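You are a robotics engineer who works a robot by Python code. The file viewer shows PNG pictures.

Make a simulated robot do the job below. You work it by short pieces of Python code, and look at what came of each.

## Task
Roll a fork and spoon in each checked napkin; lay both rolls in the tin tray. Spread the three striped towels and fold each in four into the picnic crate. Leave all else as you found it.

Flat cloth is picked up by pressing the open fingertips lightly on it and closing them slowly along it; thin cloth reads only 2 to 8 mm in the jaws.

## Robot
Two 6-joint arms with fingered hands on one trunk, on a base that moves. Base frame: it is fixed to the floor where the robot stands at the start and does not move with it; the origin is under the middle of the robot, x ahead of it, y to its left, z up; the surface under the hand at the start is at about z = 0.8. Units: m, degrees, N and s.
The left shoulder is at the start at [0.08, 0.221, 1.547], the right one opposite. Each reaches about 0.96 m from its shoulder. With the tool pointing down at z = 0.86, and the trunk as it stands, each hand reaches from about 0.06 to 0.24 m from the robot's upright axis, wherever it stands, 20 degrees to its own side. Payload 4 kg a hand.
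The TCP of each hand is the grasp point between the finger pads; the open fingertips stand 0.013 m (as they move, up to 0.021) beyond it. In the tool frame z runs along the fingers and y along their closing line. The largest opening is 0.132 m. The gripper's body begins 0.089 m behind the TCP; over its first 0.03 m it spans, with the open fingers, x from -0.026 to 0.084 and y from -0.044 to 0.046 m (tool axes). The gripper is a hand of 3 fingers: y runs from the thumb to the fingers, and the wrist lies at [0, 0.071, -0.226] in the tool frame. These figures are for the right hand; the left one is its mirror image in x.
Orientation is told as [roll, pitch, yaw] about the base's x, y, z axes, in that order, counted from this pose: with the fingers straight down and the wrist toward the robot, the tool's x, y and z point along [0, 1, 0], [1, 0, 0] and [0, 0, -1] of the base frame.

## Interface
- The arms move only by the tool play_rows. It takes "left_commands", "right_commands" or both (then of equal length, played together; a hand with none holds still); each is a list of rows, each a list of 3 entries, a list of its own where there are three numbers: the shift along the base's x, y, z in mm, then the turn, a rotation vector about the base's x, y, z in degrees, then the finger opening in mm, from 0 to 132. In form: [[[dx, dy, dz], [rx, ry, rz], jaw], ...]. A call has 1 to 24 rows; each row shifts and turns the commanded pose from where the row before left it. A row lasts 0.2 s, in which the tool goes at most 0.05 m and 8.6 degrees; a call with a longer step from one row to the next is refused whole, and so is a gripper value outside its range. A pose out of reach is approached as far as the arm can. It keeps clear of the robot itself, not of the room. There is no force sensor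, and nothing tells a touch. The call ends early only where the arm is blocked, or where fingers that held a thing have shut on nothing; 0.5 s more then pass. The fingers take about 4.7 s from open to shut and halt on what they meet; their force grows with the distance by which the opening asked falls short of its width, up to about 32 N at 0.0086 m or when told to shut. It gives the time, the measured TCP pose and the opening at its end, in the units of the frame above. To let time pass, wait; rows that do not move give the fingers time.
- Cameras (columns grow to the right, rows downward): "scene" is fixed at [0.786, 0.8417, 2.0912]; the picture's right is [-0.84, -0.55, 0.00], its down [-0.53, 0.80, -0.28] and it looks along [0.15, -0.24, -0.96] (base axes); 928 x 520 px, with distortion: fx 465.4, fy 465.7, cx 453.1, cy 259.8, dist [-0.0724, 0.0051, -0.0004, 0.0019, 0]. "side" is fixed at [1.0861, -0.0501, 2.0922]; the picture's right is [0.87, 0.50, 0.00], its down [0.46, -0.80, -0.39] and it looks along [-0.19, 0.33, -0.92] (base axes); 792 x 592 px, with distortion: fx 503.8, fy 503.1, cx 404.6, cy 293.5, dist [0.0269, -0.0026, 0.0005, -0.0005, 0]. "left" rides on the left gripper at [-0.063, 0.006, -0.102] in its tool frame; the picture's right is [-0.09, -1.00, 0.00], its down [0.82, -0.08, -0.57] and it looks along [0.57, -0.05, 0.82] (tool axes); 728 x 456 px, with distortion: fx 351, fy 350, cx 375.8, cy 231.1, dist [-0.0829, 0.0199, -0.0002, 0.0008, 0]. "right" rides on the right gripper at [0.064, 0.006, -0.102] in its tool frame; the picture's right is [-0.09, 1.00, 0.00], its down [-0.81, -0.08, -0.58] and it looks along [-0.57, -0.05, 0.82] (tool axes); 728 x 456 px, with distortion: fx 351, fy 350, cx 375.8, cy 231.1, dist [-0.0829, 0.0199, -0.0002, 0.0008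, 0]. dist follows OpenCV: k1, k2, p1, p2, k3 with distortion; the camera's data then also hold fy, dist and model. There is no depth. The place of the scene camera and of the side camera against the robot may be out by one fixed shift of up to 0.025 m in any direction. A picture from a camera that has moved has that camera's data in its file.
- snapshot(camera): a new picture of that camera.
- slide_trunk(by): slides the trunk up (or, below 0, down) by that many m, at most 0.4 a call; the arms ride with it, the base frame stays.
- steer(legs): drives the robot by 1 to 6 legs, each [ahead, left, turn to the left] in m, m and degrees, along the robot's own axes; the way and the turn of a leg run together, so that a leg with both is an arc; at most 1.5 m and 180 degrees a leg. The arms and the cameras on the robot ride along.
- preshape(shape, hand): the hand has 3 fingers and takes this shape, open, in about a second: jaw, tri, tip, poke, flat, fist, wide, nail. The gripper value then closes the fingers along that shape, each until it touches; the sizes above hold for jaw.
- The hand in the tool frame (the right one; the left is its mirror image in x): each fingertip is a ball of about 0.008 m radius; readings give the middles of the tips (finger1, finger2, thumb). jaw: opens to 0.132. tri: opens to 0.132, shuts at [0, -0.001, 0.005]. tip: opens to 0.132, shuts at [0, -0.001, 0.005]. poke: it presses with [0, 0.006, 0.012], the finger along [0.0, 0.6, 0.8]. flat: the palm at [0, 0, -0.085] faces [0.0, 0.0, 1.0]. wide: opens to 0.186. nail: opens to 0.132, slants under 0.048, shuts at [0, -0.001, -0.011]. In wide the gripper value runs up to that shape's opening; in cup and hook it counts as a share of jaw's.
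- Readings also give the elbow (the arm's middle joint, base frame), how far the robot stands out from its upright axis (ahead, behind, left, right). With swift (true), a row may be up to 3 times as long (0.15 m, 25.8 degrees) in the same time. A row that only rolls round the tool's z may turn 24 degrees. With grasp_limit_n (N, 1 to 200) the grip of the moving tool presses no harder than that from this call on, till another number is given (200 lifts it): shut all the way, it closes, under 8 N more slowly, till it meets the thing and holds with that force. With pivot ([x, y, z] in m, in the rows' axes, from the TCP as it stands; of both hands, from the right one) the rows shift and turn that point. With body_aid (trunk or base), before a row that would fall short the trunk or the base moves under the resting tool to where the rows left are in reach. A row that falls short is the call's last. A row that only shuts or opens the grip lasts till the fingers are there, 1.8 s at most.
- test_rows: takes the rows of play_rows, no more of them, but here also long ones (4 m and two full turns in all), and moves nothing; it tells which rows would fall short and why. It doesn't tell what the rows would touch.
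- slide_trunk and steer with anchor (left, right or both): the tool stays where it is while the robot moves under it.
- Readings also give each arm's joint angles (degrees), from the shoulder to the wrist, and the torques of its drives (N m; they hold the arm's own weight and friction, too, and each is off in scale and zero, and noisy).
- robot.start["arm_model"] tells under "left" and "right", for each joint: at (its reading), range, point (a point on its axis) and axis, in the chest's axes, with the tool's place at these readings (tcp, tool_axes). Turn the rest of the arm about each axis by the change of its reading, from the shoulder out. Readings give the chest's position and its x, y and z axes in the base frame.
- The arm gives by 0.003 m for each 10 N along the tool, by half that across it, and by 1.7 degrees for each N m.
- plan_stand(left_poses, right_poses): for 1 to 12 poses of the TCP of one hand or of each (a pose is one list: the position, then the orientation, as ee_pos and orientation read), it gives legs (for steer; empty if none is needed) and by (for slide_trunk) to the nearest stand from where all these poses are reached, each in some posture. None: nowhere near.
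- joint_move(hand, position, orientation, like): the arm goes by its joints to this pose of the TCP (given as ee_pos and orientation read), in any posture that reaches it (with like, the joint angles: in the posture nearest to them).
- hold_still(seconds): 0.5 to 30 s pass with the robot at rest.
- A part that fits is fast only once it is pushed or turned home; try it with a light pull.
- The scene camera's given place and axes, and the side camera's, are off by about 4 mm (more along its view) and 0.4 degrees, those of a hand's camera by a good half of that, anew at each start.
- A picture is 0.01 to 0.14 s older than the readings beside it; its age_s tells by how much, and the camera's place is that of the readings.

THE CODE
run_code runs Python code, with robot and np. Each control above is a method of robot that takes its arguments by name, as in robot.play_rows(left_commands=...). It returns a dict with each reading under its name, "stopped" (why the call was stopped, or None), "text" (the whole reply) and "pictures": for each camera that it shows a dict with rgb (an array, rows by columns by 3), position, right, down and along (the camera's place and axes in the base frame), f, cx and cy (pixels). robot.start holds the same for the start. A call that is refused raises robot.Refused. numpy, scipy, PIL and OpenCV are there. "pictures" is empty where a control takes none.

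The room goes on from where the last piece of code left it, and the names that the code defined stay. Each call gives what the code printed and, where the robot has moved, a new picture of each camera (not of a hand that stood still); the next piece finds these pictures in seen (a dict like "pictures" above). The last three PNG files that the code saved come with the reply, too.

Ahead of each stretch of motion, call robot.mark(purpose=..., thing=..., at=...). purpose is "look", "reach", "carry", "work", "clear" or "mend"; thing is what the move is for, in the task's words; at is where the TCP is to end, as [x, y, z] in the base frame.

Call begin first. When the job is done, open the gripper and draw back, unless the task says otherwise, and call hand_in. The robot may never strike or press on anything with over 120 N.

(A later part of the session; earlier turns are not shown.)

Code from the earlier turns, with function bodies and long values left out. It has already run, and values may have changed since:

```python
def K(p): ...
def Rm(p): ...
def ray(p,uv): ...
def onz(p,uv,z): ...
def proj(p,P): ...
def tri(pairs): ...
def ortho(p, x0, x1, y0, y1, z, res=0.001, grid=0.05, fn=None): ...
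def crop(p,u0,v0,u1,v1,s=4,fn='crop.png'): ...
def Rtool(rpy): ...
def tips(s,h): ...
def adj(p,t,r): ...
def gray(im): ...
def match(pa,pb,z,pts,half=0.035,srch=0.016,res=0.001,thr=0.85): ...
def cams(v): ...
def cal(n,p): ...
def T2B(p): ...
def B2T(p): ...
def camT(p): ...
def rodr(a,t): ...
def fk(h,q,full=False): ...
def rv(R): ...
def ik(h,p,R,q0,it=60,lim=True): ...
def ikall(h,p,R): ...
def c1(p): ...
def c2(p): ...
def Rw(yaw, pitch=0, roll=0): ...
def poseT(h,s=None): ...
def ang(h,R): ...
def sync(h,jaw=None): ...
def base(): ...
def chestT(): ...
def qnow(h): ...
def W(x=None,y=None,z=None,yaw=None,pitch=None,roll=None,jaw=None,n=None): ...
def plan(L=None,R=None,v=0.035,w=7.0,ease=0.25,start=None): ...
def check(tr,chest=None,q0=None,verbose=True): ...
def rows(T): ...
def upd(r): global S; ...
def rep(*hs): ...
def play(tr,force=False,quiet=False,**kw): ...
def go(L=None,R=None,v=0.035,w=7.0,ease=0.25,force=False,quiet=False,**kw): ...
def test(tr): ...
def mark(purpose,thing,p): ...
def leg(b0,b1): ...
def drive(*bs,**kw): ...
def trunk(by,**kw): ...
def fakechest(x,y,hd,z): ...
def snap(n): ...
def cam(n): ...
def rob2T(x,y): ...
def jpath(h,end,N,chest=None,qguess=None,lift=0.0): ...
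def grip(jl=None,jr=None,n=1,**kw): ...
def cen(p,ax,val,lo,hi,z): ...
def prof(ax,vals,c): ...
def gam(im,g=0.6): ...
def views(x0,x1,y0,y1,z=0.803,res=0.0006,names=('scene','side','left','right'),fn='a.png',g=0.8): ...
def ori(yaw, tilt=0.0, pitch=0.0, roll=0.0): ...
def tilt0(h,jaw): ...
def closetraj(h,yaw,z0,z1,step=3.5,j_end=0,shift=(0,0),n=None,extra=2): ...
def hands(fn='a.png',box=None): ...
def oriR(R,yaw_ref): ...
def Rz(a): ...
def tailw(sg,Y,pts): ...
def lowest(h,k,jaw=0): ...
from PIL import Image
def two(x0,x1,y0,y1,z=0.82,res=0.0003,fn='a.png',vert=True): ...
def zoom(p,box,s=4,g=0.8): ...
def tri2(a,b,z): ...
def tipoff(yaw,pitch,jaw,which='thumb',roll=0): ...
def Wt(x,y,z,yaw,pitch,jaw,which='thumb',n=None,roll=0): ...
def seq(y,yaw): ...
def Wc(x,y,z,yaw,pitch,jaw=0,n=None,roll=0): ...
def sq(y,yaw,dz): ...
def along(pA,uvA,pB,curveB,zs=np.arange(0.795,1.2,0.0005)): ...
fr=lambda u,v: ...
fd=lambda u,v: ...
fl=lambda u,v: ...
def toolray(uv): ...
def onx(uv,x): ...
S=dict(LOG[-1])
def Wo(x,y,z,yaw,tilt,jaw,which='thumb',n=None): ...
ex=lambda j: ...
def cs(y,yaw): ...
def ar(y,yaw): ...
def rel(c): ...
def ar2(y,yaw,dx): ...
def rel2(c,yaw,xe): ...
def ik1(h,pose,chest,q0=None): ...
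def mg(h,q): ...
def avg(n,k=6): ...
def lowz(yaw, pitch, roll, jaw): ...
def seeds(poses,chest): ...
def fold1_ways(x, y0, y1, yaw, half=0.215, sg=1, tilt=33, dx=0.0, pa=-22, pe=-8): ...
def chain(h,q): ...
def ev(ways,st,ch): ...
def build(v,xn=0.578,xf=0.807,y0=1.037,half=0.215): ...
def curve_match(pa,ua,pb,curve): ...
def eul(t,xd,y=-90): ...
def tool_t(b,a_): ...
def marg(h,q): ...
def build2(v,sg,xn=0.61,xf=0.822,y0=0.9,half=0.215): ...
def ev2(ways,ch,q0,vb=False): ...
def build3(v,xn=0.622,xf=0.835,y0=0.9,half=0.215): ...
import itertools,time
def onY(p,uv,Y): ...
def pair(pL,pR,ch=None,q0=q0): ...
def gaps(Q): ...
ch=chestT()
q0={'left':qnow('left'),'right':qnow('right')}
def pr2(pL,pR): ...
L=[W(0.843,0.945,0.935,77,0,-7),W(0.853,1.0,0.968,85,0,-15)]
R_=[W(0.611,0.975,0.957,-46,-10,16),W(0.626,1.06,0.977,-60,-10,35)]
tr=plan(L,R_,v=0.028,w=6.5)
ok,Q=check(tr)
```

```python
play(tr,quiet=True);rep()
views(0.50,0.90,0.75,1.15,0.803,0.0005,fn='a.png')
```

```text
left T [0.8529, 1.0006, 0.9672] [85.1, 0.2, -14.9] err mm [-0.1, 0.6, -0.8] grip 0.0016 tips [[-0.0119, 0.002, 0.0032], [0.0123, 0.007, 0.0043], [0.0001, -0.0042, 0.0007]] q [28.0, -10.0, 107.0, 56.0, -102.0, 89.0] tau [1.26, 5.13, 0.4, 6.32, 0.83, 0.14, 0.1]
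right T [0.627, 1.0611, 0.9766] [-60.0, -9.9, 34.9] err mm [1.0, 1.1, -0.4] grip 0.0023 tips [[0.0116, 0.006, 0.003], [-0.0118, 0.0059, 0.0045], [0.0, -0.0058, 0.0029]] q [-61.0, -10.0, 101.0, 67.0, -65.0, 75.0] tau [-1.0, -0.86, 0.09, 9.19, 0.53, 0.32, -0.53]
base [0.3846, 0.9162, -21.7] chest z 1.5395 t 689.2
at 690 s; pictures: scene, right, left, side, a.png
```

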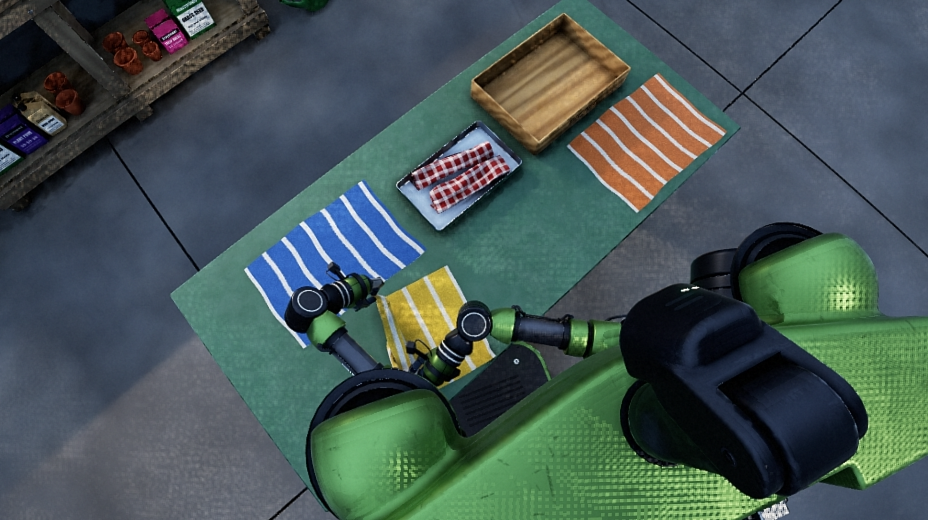

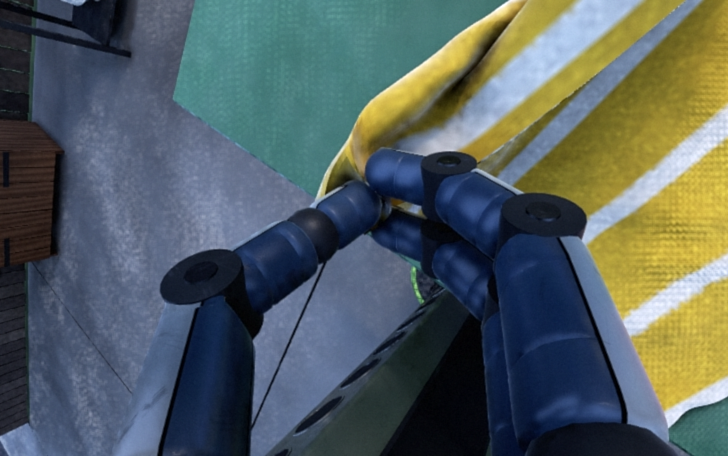

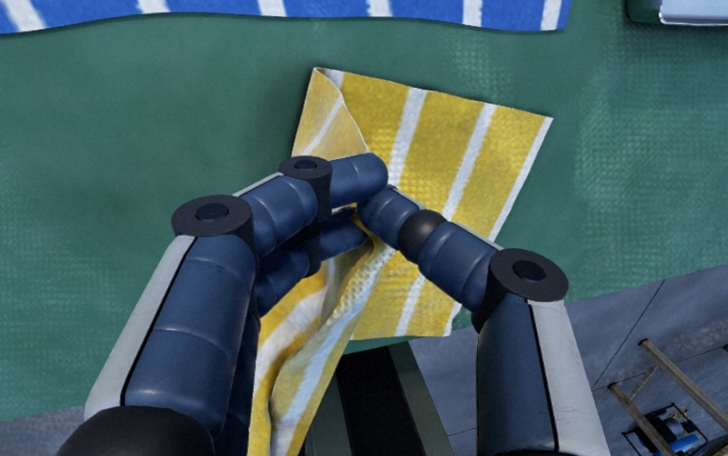

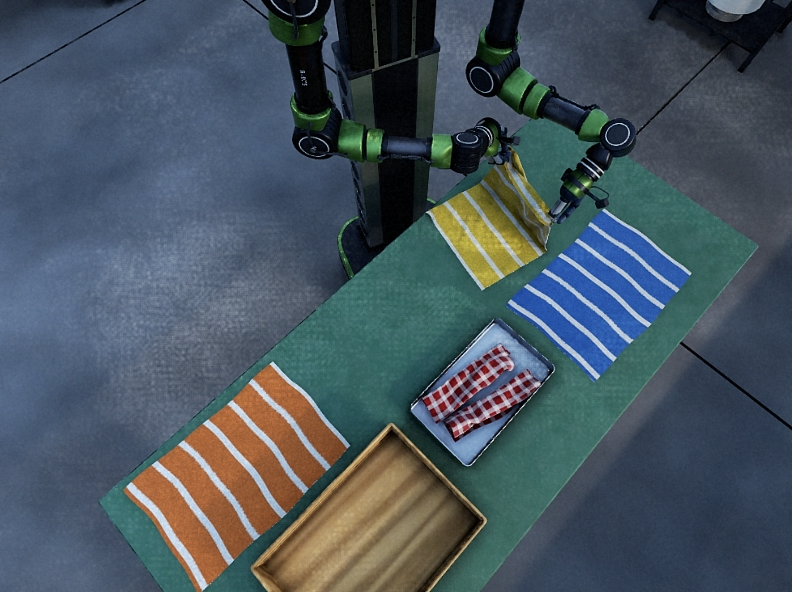

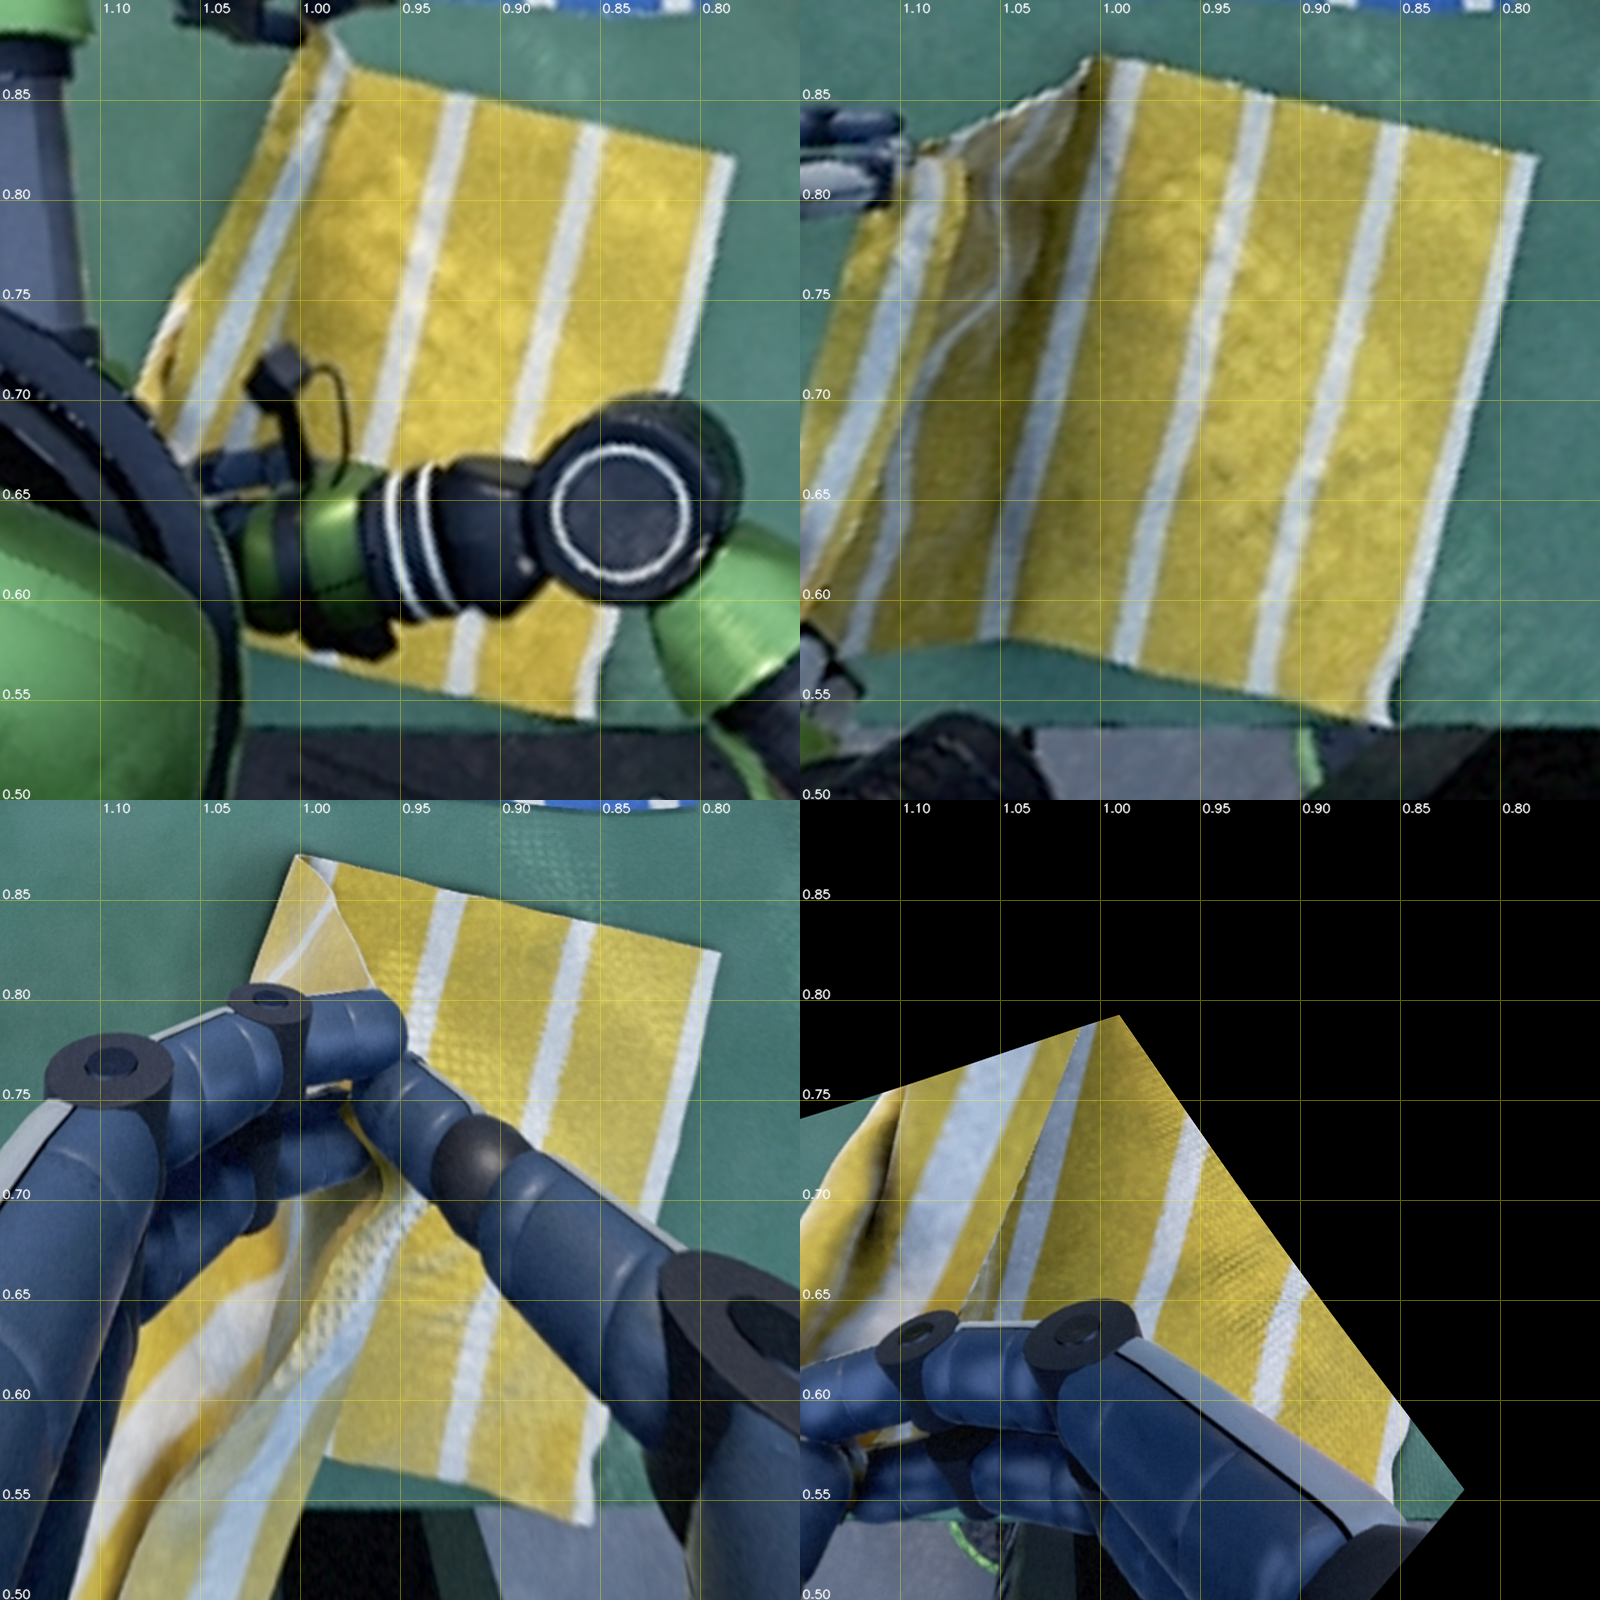

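```python
L=[W(0.846,0.955,0.94,79,0,-6),W(0.836,0.885,0.885,72,0,0),W(0.829,0.842,0.835,67,0,0),W(0.828,0.835,0.821,67,0,0,n=2)]
R_=[W(0.617,1.005,0.94,-52,-10,22),W(0.599,0.915,0.88,-41,-8,6),W(0.589,0.857,0.834,-35,-4,0),W(0.587,0.848,0.821,-34,-2,0)]
tr=plan(L,R_,v=0.028,w=6.5);print(np.linalg.norm(tr['left'][:,:3]-tr['right'][:,:3],axis=1).round(3))
ok,Q=check(tr);print(gaps(Q).round(3))
assert ok and gaps(Q).min()>0.105
play(tr,quiet=True);rep()
views(0.50,0.90,0.72,1.1,0.805,0.0005,fn='a.png')
```

```text
[0.235 0.235 0.234 0.234 0.235 0.236 0.237 0.239 0.239 0.24  0.24  0.241
 0.241 0.241]
left 13 rows err 0.0000 margin [80.0, 57.0, 41.0, 108.0, 13.0, 78.0] maxstep 6.0 end [-10.0, 2.0, 74.0, 41.0, -74.0, 87.0]
right 13 rows err 0.0000 margin [47.0, 53.0, 45.0, 96.0, 18.0, 96.0] maxstep 5.0 end [-47.0, -11.0, 87.0, 33.0, -97.0, 57.0]
arm gap (axes) 0.114
[0.114 0.114 0.118 0.125 0.133 0.144 0.156 0.17  0.185 0.198 0.198 0.199
 0.199 0.199]
left T [0.8282, 0.8347, 0.8201] [67.3, -0.2, 0.0] err mm [0.2, -0.3, -0.9] grip 0.0016 tips [[-0.0119, 0.002, 0.0032], [0.0123, 0.007, 0.0043], [0.0001, -0.0042, 0.0007]] q [-10.0, 1.0, 75.0, 41.0, -73.0, 88.0] tau [1.08, 8.71, 0.36, 5.35, 0.7, 0.28, 0.08]
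right T [0.5885, 0.8492, 0.8209] [-34.0, -2.0, -0.1] err mm [1.5, 1.2, -0.1] grip 0.0023 tips [[0.0116, 0.006, 0.003], [-0.0118, 0.0059, 0.0045], [0.0, -0.0058, 0.0029]] q [-48.0, -11.0, 88.0, 33.0, -96.0, 57.0] tau [-0.66, -0.97, 0.58, 8.27, 0.29, -0.06, -0.31]
base [0.3846, 0.9162, -21.7] chest z 1.5395 t 693.0
at 693 s; pictures: scene, right, left, side, a.png
```

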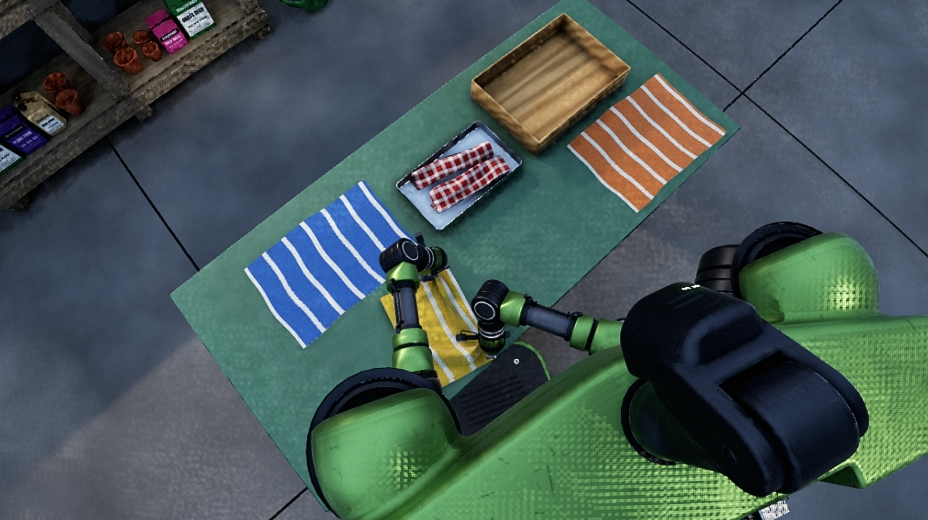

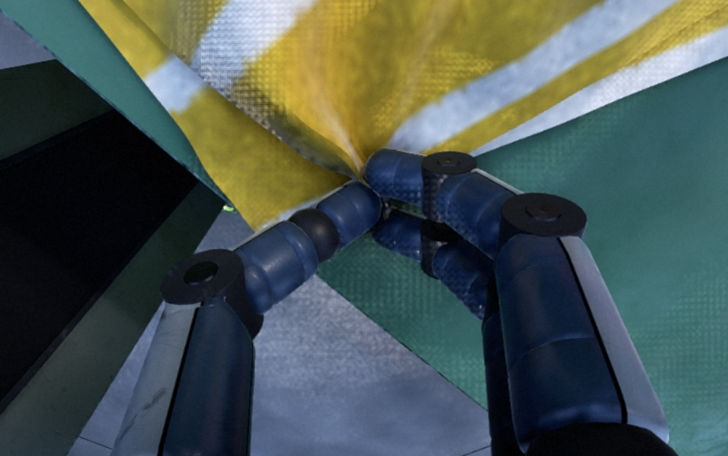

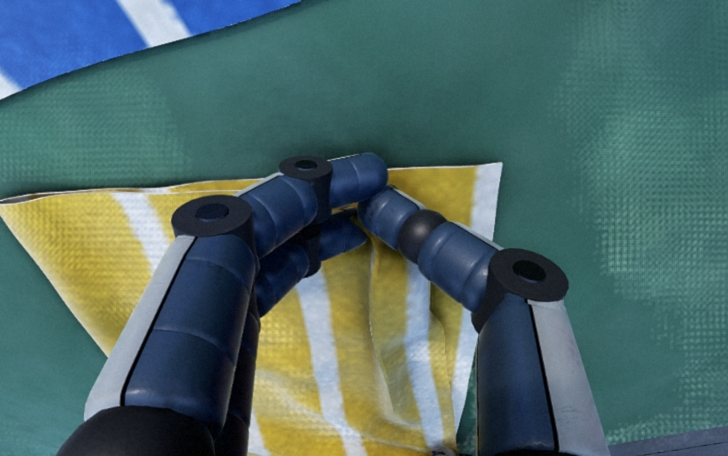

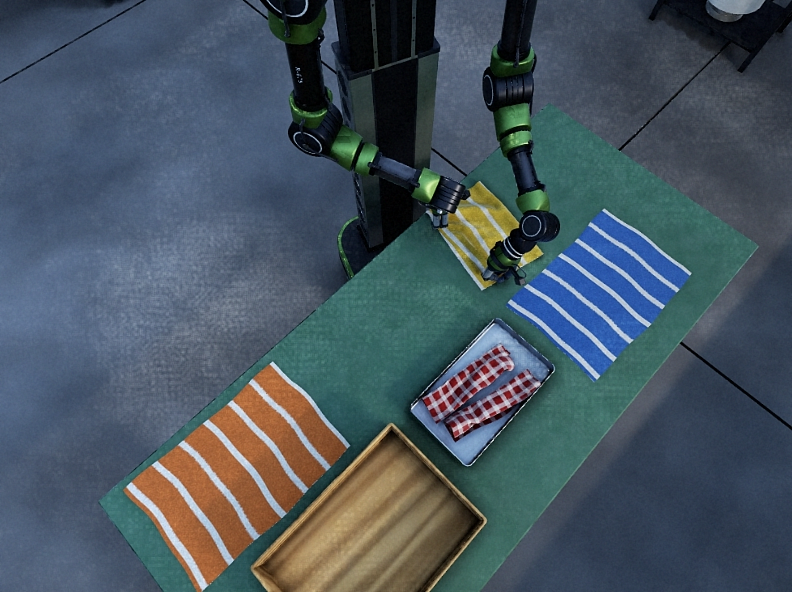

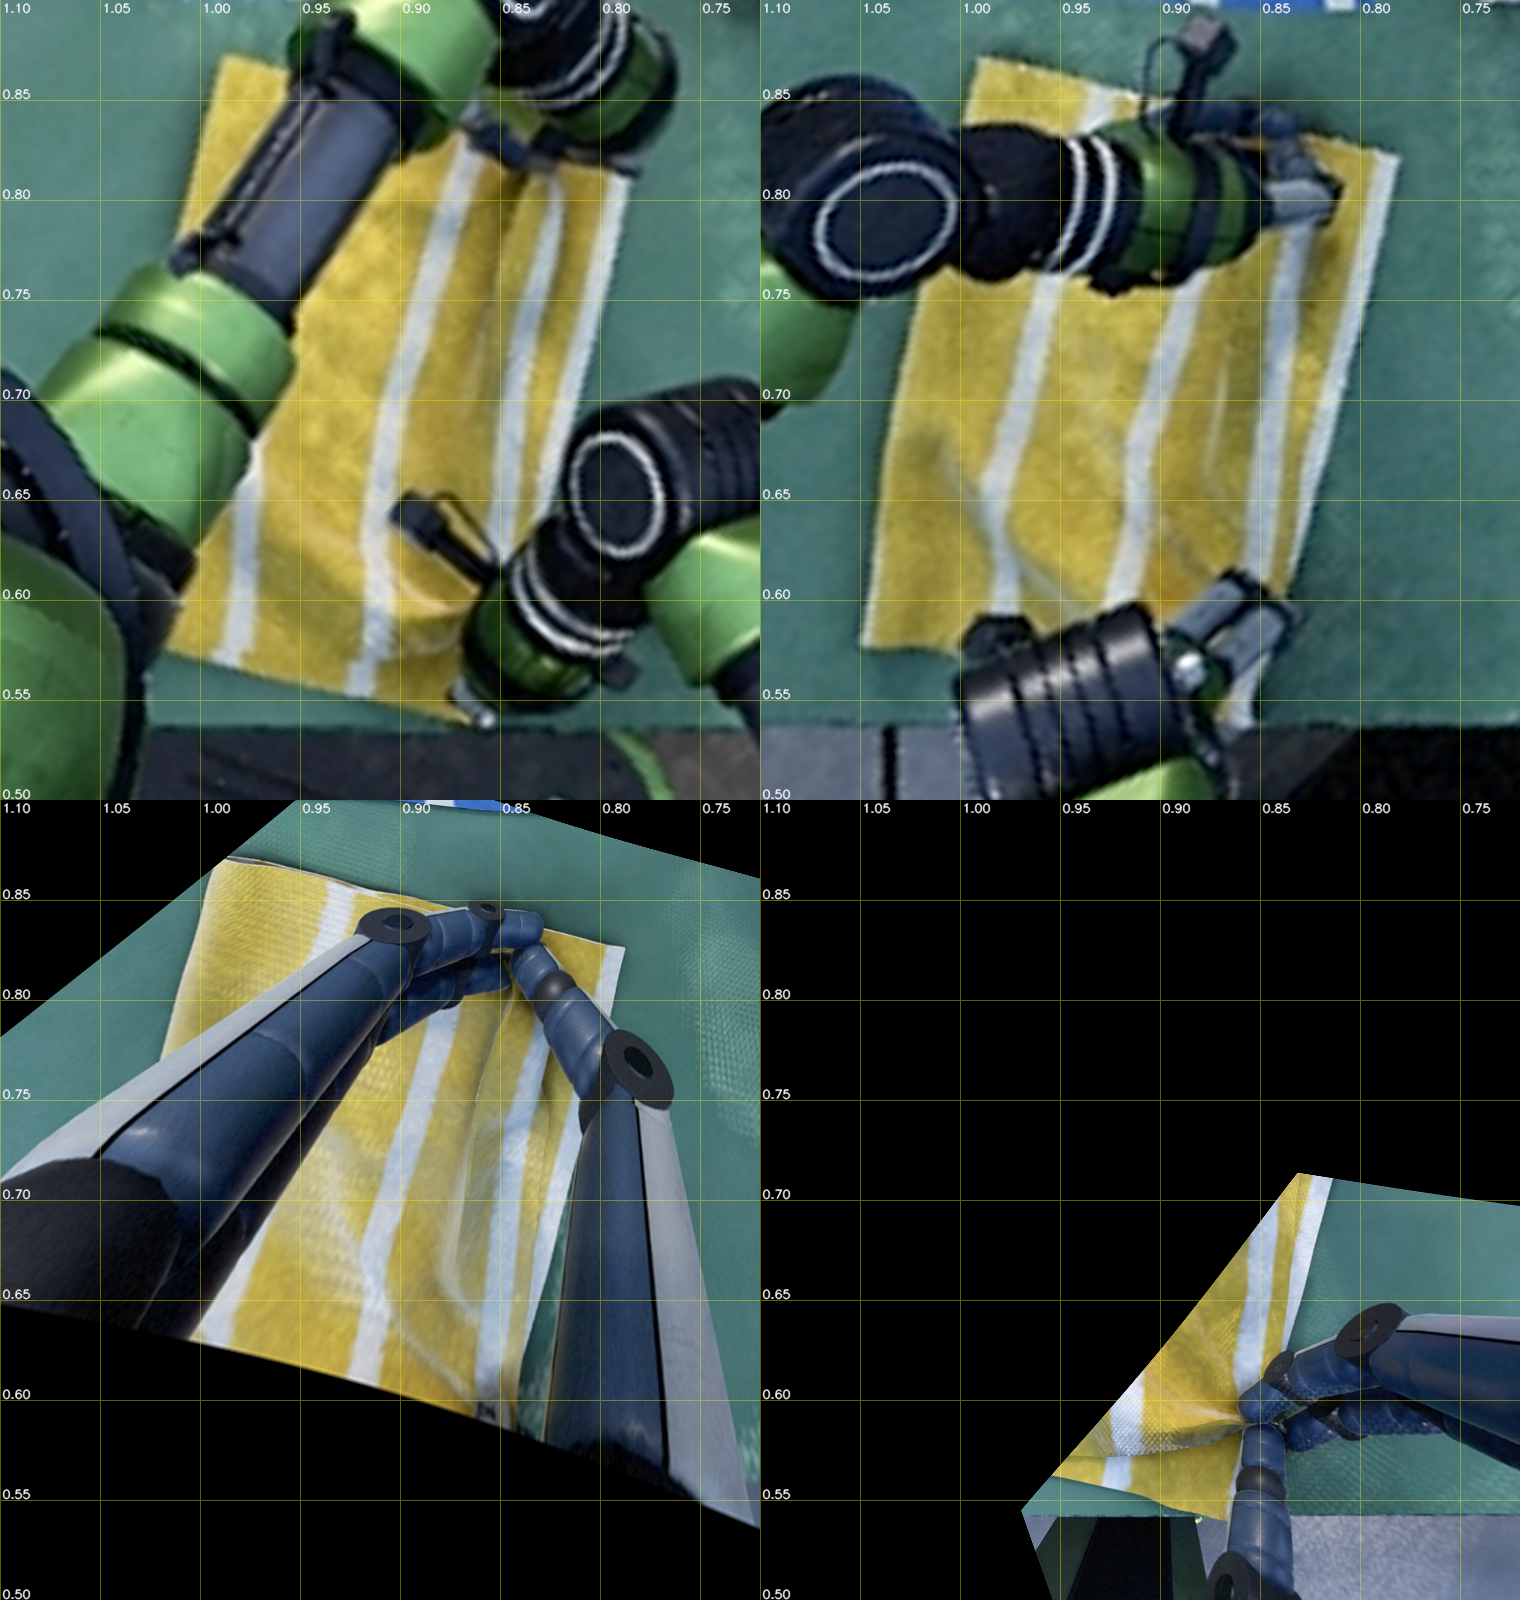

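```python
mark('clear','yellow striped towel',[0.82,0.81,0.89])
L=[W(0.825,0.826,0.8225,67,0,0,24,n=4),W(0.821,0.811,0.824,67,0,0,28,n=2),W(0.82,0.807,0.845,69,0,0,30),W(0.83,0.82,0.89,78,0,0,34)]
R_=[W(0.578,0.851,0.8225,-34,-2,0,24),W(0.563,0.855,0.824,-34,-2,0,28),W(0.56,0.856,0.845,-37,-3,0,30),W(0.58,0.84,0.89,-52,-8,0,34)]
go(L,R_,v=0.02,w=6,ease=0.1);rep()
views(0.50,0.90,0.72,1.1,0.805,0.0005,fn='a.png')
```

```text
left 11 rows err 0.0001 margin [93.0, 64.0, 57.0, 123.0, 40.0, 66.0] maxstep 5.0 end [-12.0, -2.0, 90.0, 38.0, -75.0, 106.0]
right 11 rows err 0.0001 margin [56.0, 45.0, 39.0, 129.0, 18.0, 99.0] maxstep 5.0 end [-46.0, -21.0, 108.0, 35.0, -90.0, 73.0]
arm gap (axes) 0.192
left T [0.8299, 0.8201, 0.889] [78.1, 0.1, -0.2] err mm [-0.1, 0.1, -1.0] grip 0.0324 tips [[-0.0129, 0.0247, 0.0053], [0.0124, 0.0252, 0.0054], [-0.0004, -0.0269, 0.0049]] q [-12.0, -2.0, 90.0, 38.0, -74.0, 106.0] tau [0.88, 7.82, 0.25, 6.92, 0.65, 0.34, 0.24]
right T [0.5808, 0.8411, 0.8899] [-52.1, -7.9, 0.2] err mm [0.8, 1.1, -0.1] grip 0.032 tips [[0.0113, 0.0252, 0.0062], [-0.0117, 0.0248, 0.006], [-0.0001, -0.026, 0.0044]] q [-47.0, -22.0, 108.0, 36.0, -90.0, 74.0] tau [-0.05, -3.35, 1.12, 8.98, 0.28, 0.12, -0.39]
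base [0.3846, 0.9162, -21.7] chest z 1.5395 t 696.2
at 696 s; pictures: scene, right, left, side, a.png
```

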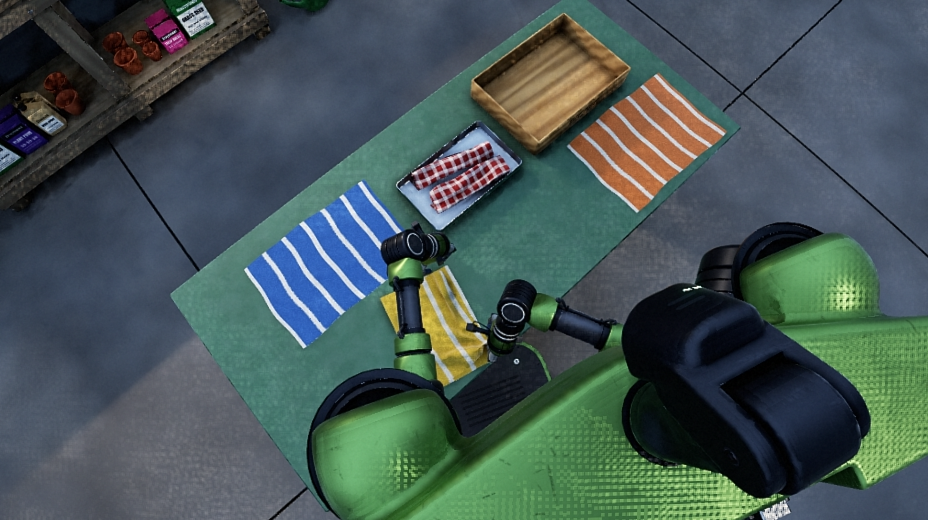

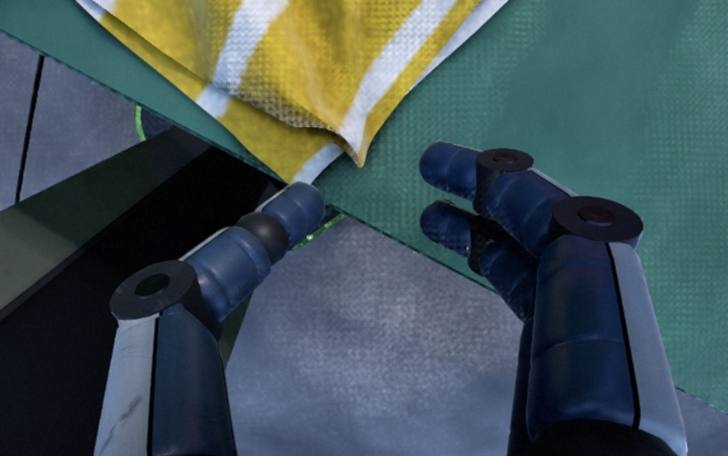

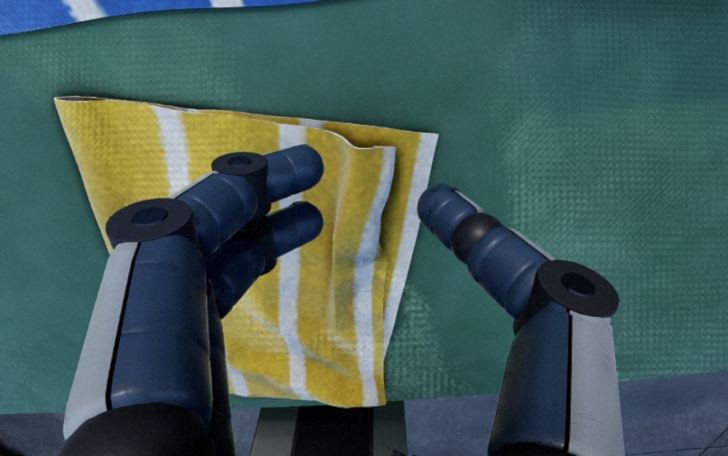

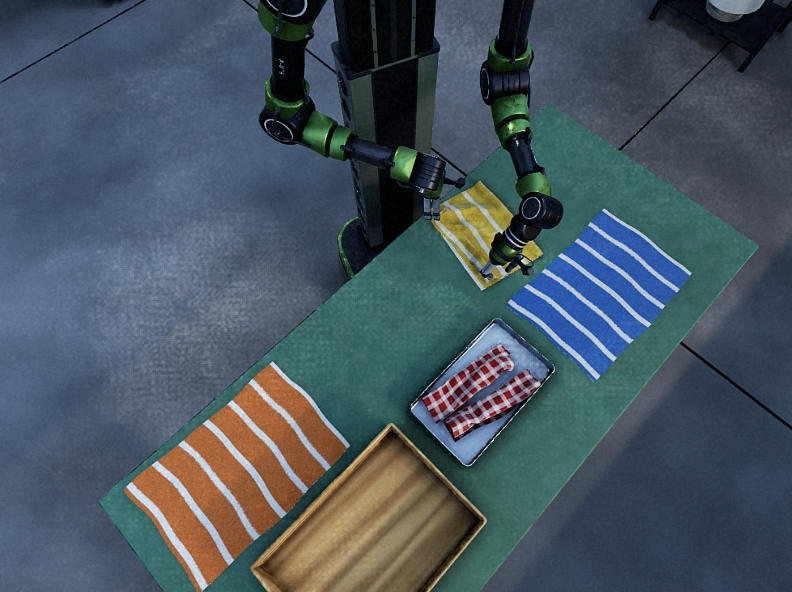

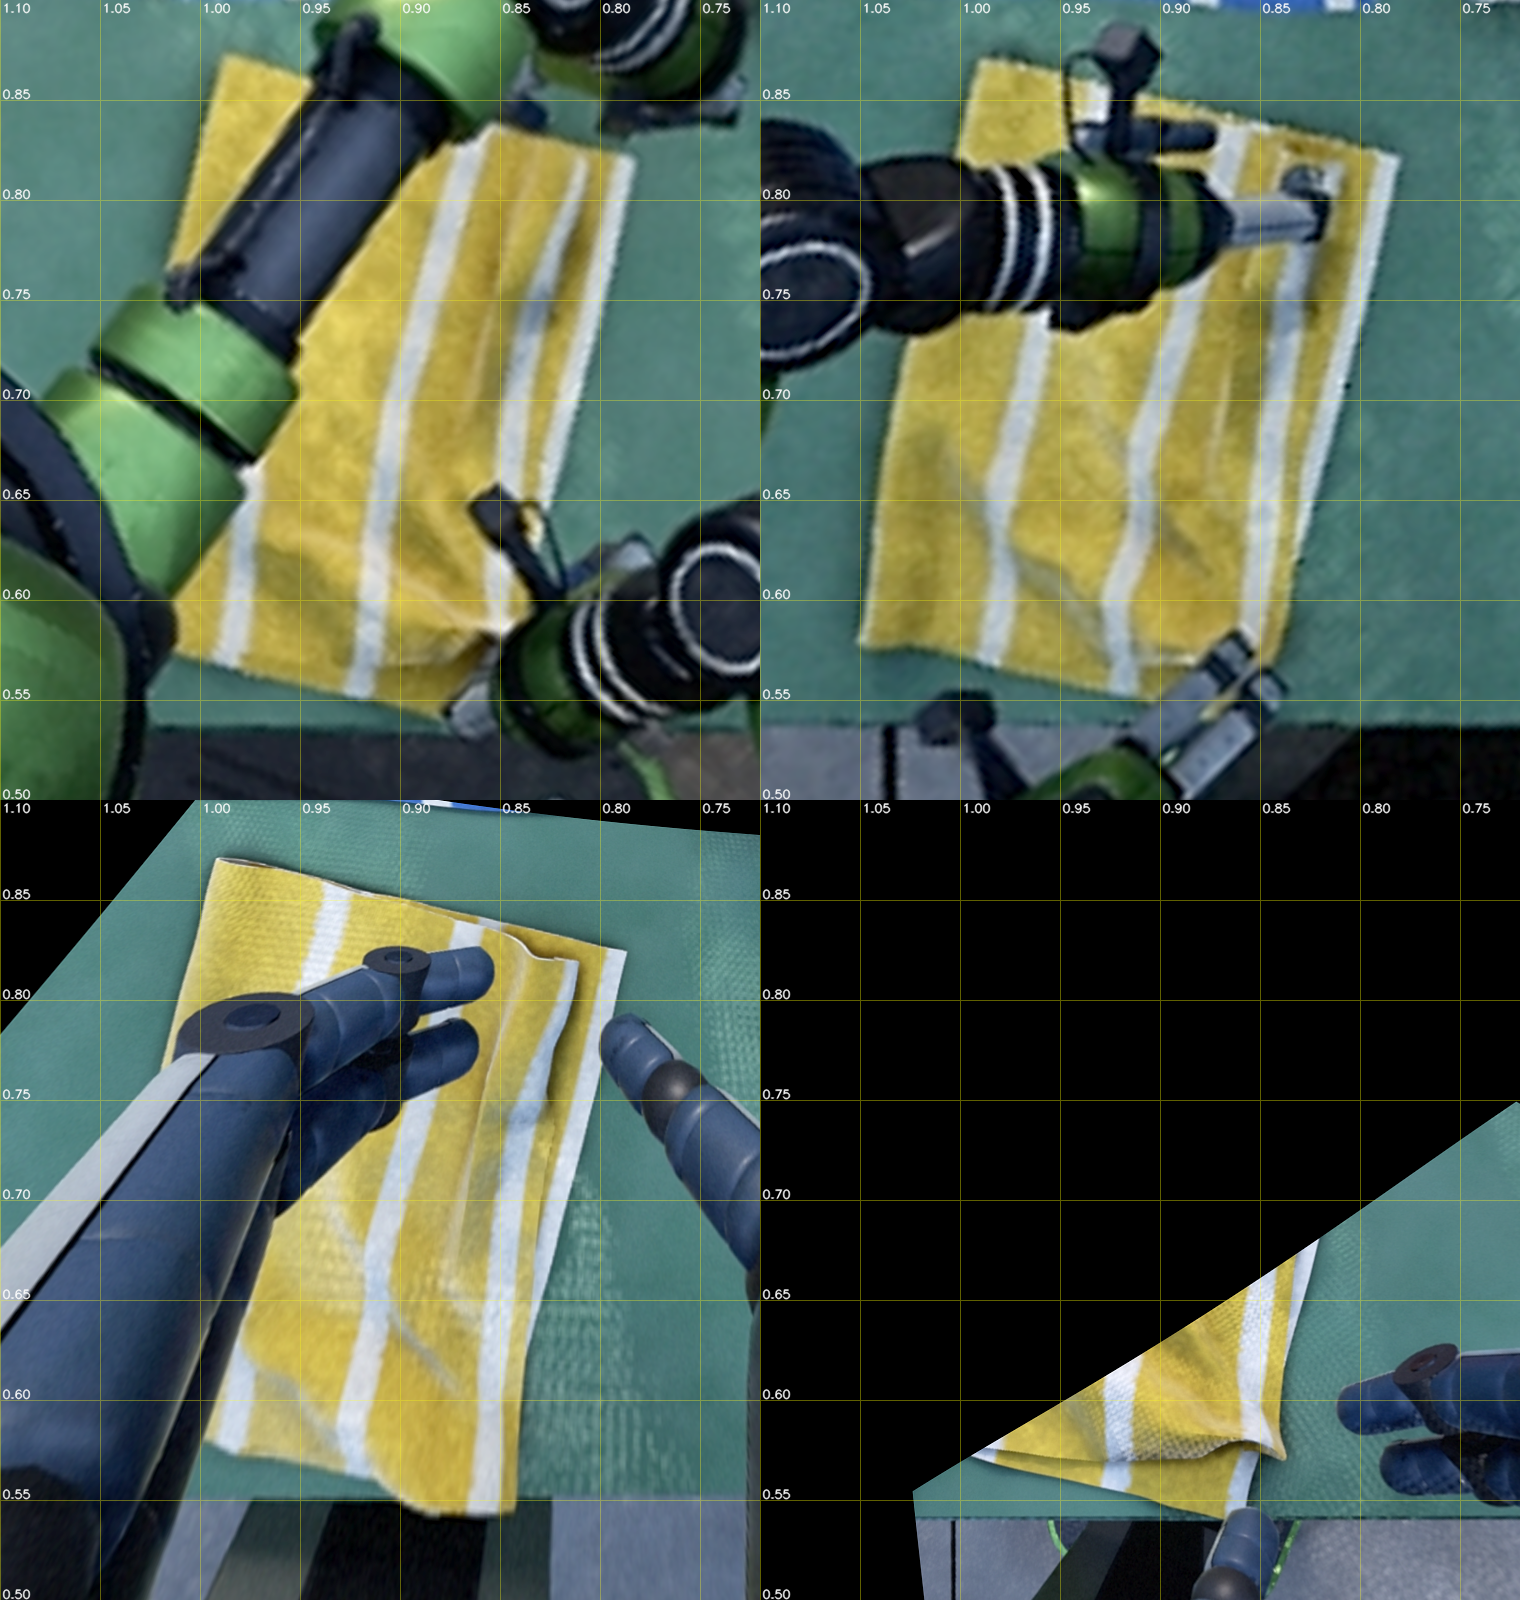

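```python
two(0.87,1.24,0.76,1.28,0.802,0.0005,'a.png')
def ways4(v,xn,xf,y0,half=0.222):
    bx,by,hd,cz,y1,paL,peL,paR,peR=v
    uL,dL=fold1_ways(xf-0.002,y0,y1,90,half,pa=paL,pe=peL,tilt=32);uR,dR=fold1_ways(xn+0.003,y0,y1,-90,half,pa=paR,pe=peR,tilt=32)
    st={'left':np.array([xf,y0,0.811,90,0,0,0]),'right':np.array([xn,y0,0.811,-90,0,0,0])}
    return {'left':uL+dL,'right':uR+dR},st,fakechest(bx,by,hd,cz)
out=[];t0=time.time()
for bx,by,hd,cz in itertools.product((0.42,0.45),(0.92,0.97,1.02),(-35,-25,-15),(1.36,1.41,1.46)):
    r=ev(*ways4([bx,by,hd,cz,1.02,0,0,0,-10],0.938,1.168,1.018))
    out.append((min(r[0],(r[2]-0.11)*600),bx,by,hd,cz,np.round(r,3)))
out.sort(key=lambda k:-k[0])
for k in out[:15]: print(k)
print(time.time()-t0)
```

```text
(np.float64(0.0), 0.45, 1.02, -35, 1.46, array([0.   , 0.   , 0.126]))
(-1, 0.42, 0.92, -35, 1.41, array([-1.   ,  0.017,  0.128]))
(-1, 0.42, 0.92, -35, 1.46, array([-1.   ,  0.046,  0.161]))
(-1, 0.42, 0.92, -25, 1.36, array([-1.   ,  0.025,  0.114]))
(-1, 0.42, 0.92, -25, 1.46, array([-1.   ,  0.016,  0.172]))
(-1, 0.42, 0.92, -15, 1.36, array([-1.   ,  0.045,  0.129]))
(-1, 0.42, 0.92, -15, 1.41, array([-1.   ,  0.014,  0.138]))
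(-1, 0.42, 0.92, -15, 1.46, array([-1.   ,  0.028,  0.138]))
(-1, 0.42, 0.97, -35, 1.36, array([-1.   ,  0.024,  0.117]))
(-1, 0.42, 0.97, -35, 1.46, array([-1.   ,  0.026,  0.173]))
(-1, 0.42, 0.97, -25, 1.36, array([-1.   ,  0.045,  0.132]))
(-1, 0.42, 0.97, -25, 1.41, array([-1.   ,  0.016,  0.141]))
(-1, 0.42, 0.97, -25, 1.46, array([-1.   ,  0.918,  0.159]))
(-1, 0.42, 0.97, -15, 1.36, array([-1.   ,  0.018,  0.145]))
(-1, 0.42, 0.97, -15, 1.41, array([-1.   ,  1.072,  0.159]))
1.0406475067138672
at 696 s; pictures: a.png
```

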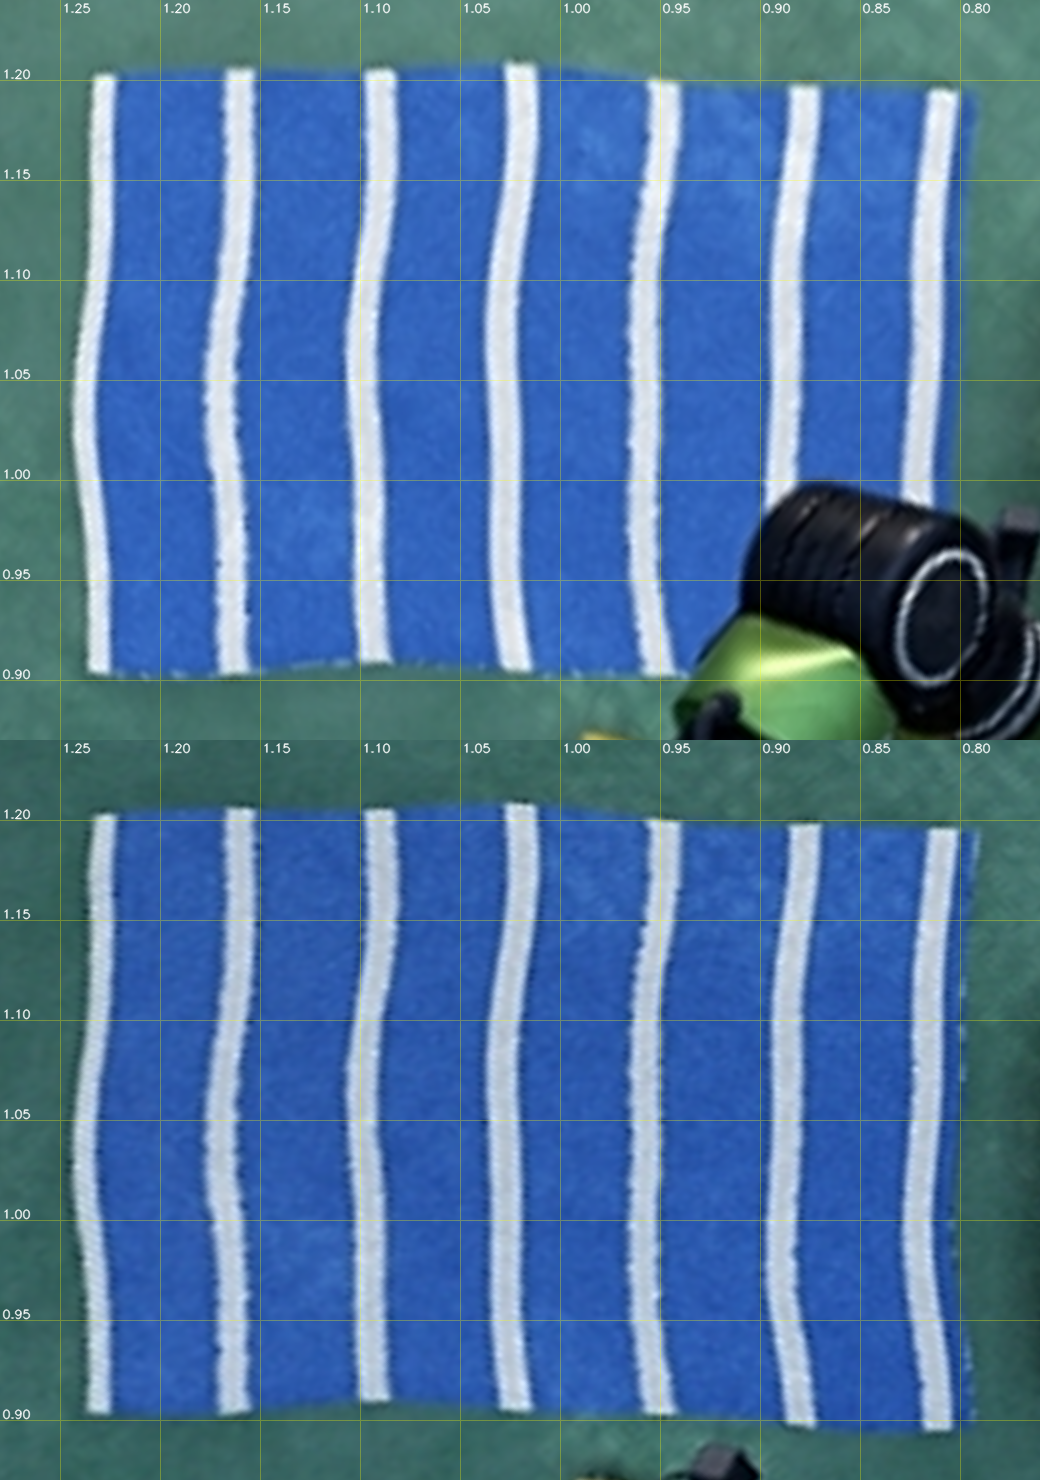

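```python
def evp(pL,pR,ch):
    q=seeds({'left':np.array(pL),'right':np.array(pR)},ch)
    ql,el=ik1('left',pL,ch,q['left']);qr,er=ik1('right',pR,ch,q['right'])
    return max(el,er),marg('left',ql),marg('right',qr),np.linalg.norm(chain('left',ql)[:,None]-chain('right',qr)[None],axis=2).min(),ql,qr
out=[]
for bx,by,hd,cz in itertools.product((0.42,0.45),(0.92,0.97,1.02),(-35,-25,-15),(1.36,1.40,1.44,1.48)):
    ch=fakechest(bx,by,hd,cz)
    r=evp([1.168,1.015,0.811,90,0,0],[0.938,1.02,0.811,-90,0,0],ch)
    if r[0]<0.002: out.append((min(r[1],r[2]),bx,by,hd,cz,round(r[3],3),r[4].round().tolist(),r[5].round().tolist()))
out.sort(key=lambda k:-k[0])
for k in out[:20]: print(round(k[0]),k[1:])
```

```text
34 (0.45, 1.02, -25, 1.4, np.float64(0.158), [15.0, 30.0, 56.0, 40.0, -81.0, 95.0], [-43.0, 25.0, 65.0, 39.0, -78.0, 104.0])
32 (0.42, 1.02, -25, 1.36, np.float64(0.151), [15.0, 35.0, 54.0, 40.0, -83.0, 97.0], [-42.0, 30.0, 63.0, 38.0, -82.0, 105.0])
30 (0.45, 0.97, -25, 1.4, np.float64(0.143), [20.0, 29.0, 58.0, 40.0, -85.0, 92.0], [-48.0, 28.0, 59.0, 38.0, -74.0, 106.0])
30 (0.45, 0.97, -15, 1.36, np.float64(0.144), [8.0, 35.0, 55.0, 40.0, -85.0, 96.0], [-40.0, 21.0, 77.0, 36.0, -81.0, 115.0])
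30 (0.45, 1.02, -35, 1.4, np.float64(0.143), [28.0, 24.0, 66.0, 40.0, -85.0, 96.0], [-51.0, 32.0, 52.0, 40.0, -76.0, 99.0])
30 (0.45, 1.02, -15, 1.36, np.float64(0.16), [3.0, 37.0, 51.0, 40.0, -81.0, 98.0], [-34.0, 18.0, 82.0, 38.0, -85.0, 111.0])
29 (0.45, 1.02, -25, 1.36, np.float64(0.146), [15.0, 29.0, 64.0, 39.0, -86.0, 100.0], [-43.0, 24.0, 72.0, 38.0, -84.0, 108.0])
28 (0.45, 0.97, -25, 1.44, np.float64(0.16), [20.0, 31.0, 48.0, 41.0, -78.0, 87.0], [-48.0, 30.0, 49.0, 40.0, -67.0, 101.0])
28 (0.42, 0.97, -25, 1.36, np.float64(0.135), [20.0, 34.0, 56.0, 40.0, -87.0, 94.0], [-47.0, 33.0, 58.0, 38.0, -77.0, 108.0])
27 (0.45, 0.92, -25, 1.4, np.float64(0.129), [25.0, 28.0, 59.0, 40.0, -88.0, 88.0], [-53.0, 33.0, 51.0, 38.0, -68.0, 108.0])
27 (0.45, 0.92, -15, 1.4, np.float64(0.146), [12.0, 36.0, 47.0, 40.0, -83.0, 87.0], [-45.0, 25.0, 64.0, 36.0, -71.0, 113.0])
27 (0.42, 0.97, -25, 1.4, np.float64(0.152), [20.0, 36.0, 47.0, 40.0, -81.0, 89.0], [-47.0, 35.0, 49.0, 39.0, -71.0, 103.0])
27 (0.42, 1.02, -35, 1.36, np.float64(0.136), [28.0, 29.0, 64.0, 40.0, -88.0, 98.0], [-50.0, 38.0, 50.0, 39.0, -79.0, 100.0])
26 (0.45, 0.92, -15, 1.36, np.float64(0.129), [12.0, 34.0, 56.0, 40.0, -89.0, 92.0], [-45.0, 25.0, 71.0, 35.0, -77.0, 117.0])
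25 (0.45, 0.97, -35, 1.4, np.float64(0.127), [33.0, 23.0, 67.0, 40.0, -89.0, 92.0], [-56.0, 36.0, 45.0, 40.0, -71.0, 101.0])
25 (0.45, 1.02, -25, 1.44, np.float64(0.16), [15.0, 33.0, 45.0, 41.0, -74.0, 90.0], [-43.0, 26.0, 55.0, 40.0, -72.0, 99.0])
25 (0.45, 0.97, -25, 1.36, np.float64(0.129), [20.0, 28.0, 66.0, 40.0, -90.0, 97.0], [-48.0, 28.0, 67.0, 37.0, -79.0, 111.0])
25 (0.45, 0.97, -15, 1.4, np.float64(0.16), [8.0, 37.0, 45.0, 41.0, -79.0, 90.0], [-40.0, 21.0, 70.0, 37.0, -76.0, 110.0])
24 (0.45, 1.02, -35, 1.36, np.float64(0.132), [28.0, 24.0, 73.0, 40.0, -91.0, 100.0], [-51.0, 31.0, 61.0, 39.0, -82.0, 104.0])
24 (0.42, 0.92, -25, 1.36, np.float64(0.12), [25.0, 34.0, 57.0, 40.0, -91.0, 90.0], [-51.0, 38.0, 50.0, 38.0, -72.0, 109.0])
at 696 s; pictures: none, as the robot has not moved
```

```python
ch=fakechest(0.45,1.0,-25,1.44)
r=evp([1.172,1.013,0.811,90,0,0],[0.938,1.0185,0.811,-90,0,0],ch);print(np.round(r[:4],3),r[4].round(),r[5].round())
mark('reach','blue striped towel',[1.172,1.013,0.811])
r=drive((0.45,1.0,-25));print(r['stopped'])
L=[W(1.04,0.97,0.955,84,0,0,44),W(1.172,1.013,0.97,90,0,0,48)]
R_=[W(0.80,0.97,0.955,-75,-5,0,44),W(0.938,1.0185,0.97,-90,0,0,48)]
tr=plan(L,R_,v=0.04,w=7);ok,Q=check(tr);print(gaps(Q).round(3))
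assert ok and gaps(Q).min()>0.125
play(tr,quiet=True)
trunk(1.44-S['chest position'][2]);rep()
pl=snap('left');pr=snap('right')
Image.fromarray(np.hstack([gam(ortho(pl,1.08,1.24,0.93,1.10,0.802,0.00025,0.01),0.8),gam(ortho(pr,0.87,1.03,0.93,1.10,0.802,0.00025,0.01),0.8)])).save('a.png')
```

```text
[ 0.    24.508 33.337  0.164] [ 17.  33.  45.  41. -75.  88.] [-45.  28.  53.  40. -71. 100.]
None
left 10 rows err 0.0000 margin [90.0, 64.0, 55.0, 124.0, 26.0, 66.0] maxstep 9.0 end [17.0, 30.0, 59.0, 40.0, -84.0, 96.0]
right 10 rows err 0.0000 margin [61.0, 45.0, 39.0, 126.0, 23.0, 66.0] maxstep 10.0 end [-45.0, 26.0, 65.0, 38.0, -79.0, 106.0]
arm gap (axes) 0.148
[0.193 0.189 0.179 0.17  0.164 0.16  0.158 0.158 0.154 0.149 0.148]
left T [1.1726, 1.014, 0.8704] [89.8, -0.2, -0.0] err mm [0.0, 0.0, 0.0] grip 0.0445 tips [[-0.0121, 0.031, 0.0059], [0.012, 0.0314, 0.0054], [-0.0001, -0.032, 0.0049]] q [17.0, 29.0, 63.0, 40.0, -85.0, 97.0] tau [1.38, 17.57, 0.0, 5.77, 0.67, 0.33, 0.03]
right T [0.9388, 1.0204, 0.8702] [-89.9, 0.2, -0.2] err mm [0.0, 0.0, 0.0] grip 0.0452 tips [[0.0122, 0.0307, 0.0055], [-0.012, 0.0309, 0.0051], [0.0009, -0.0324, 0.0038]] q [-45.0, 26.0, 67.0, 38.0, -80.0, 107.0] tau [-0.72, 9.71, 1.52, 9.11, 0.4, 0.45, -0.36]
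base [0.4516, 1.003, -25.6] chest z 1.4405 t 703.2
at 703 s; pictures: scene, right, left, side, a.png
```

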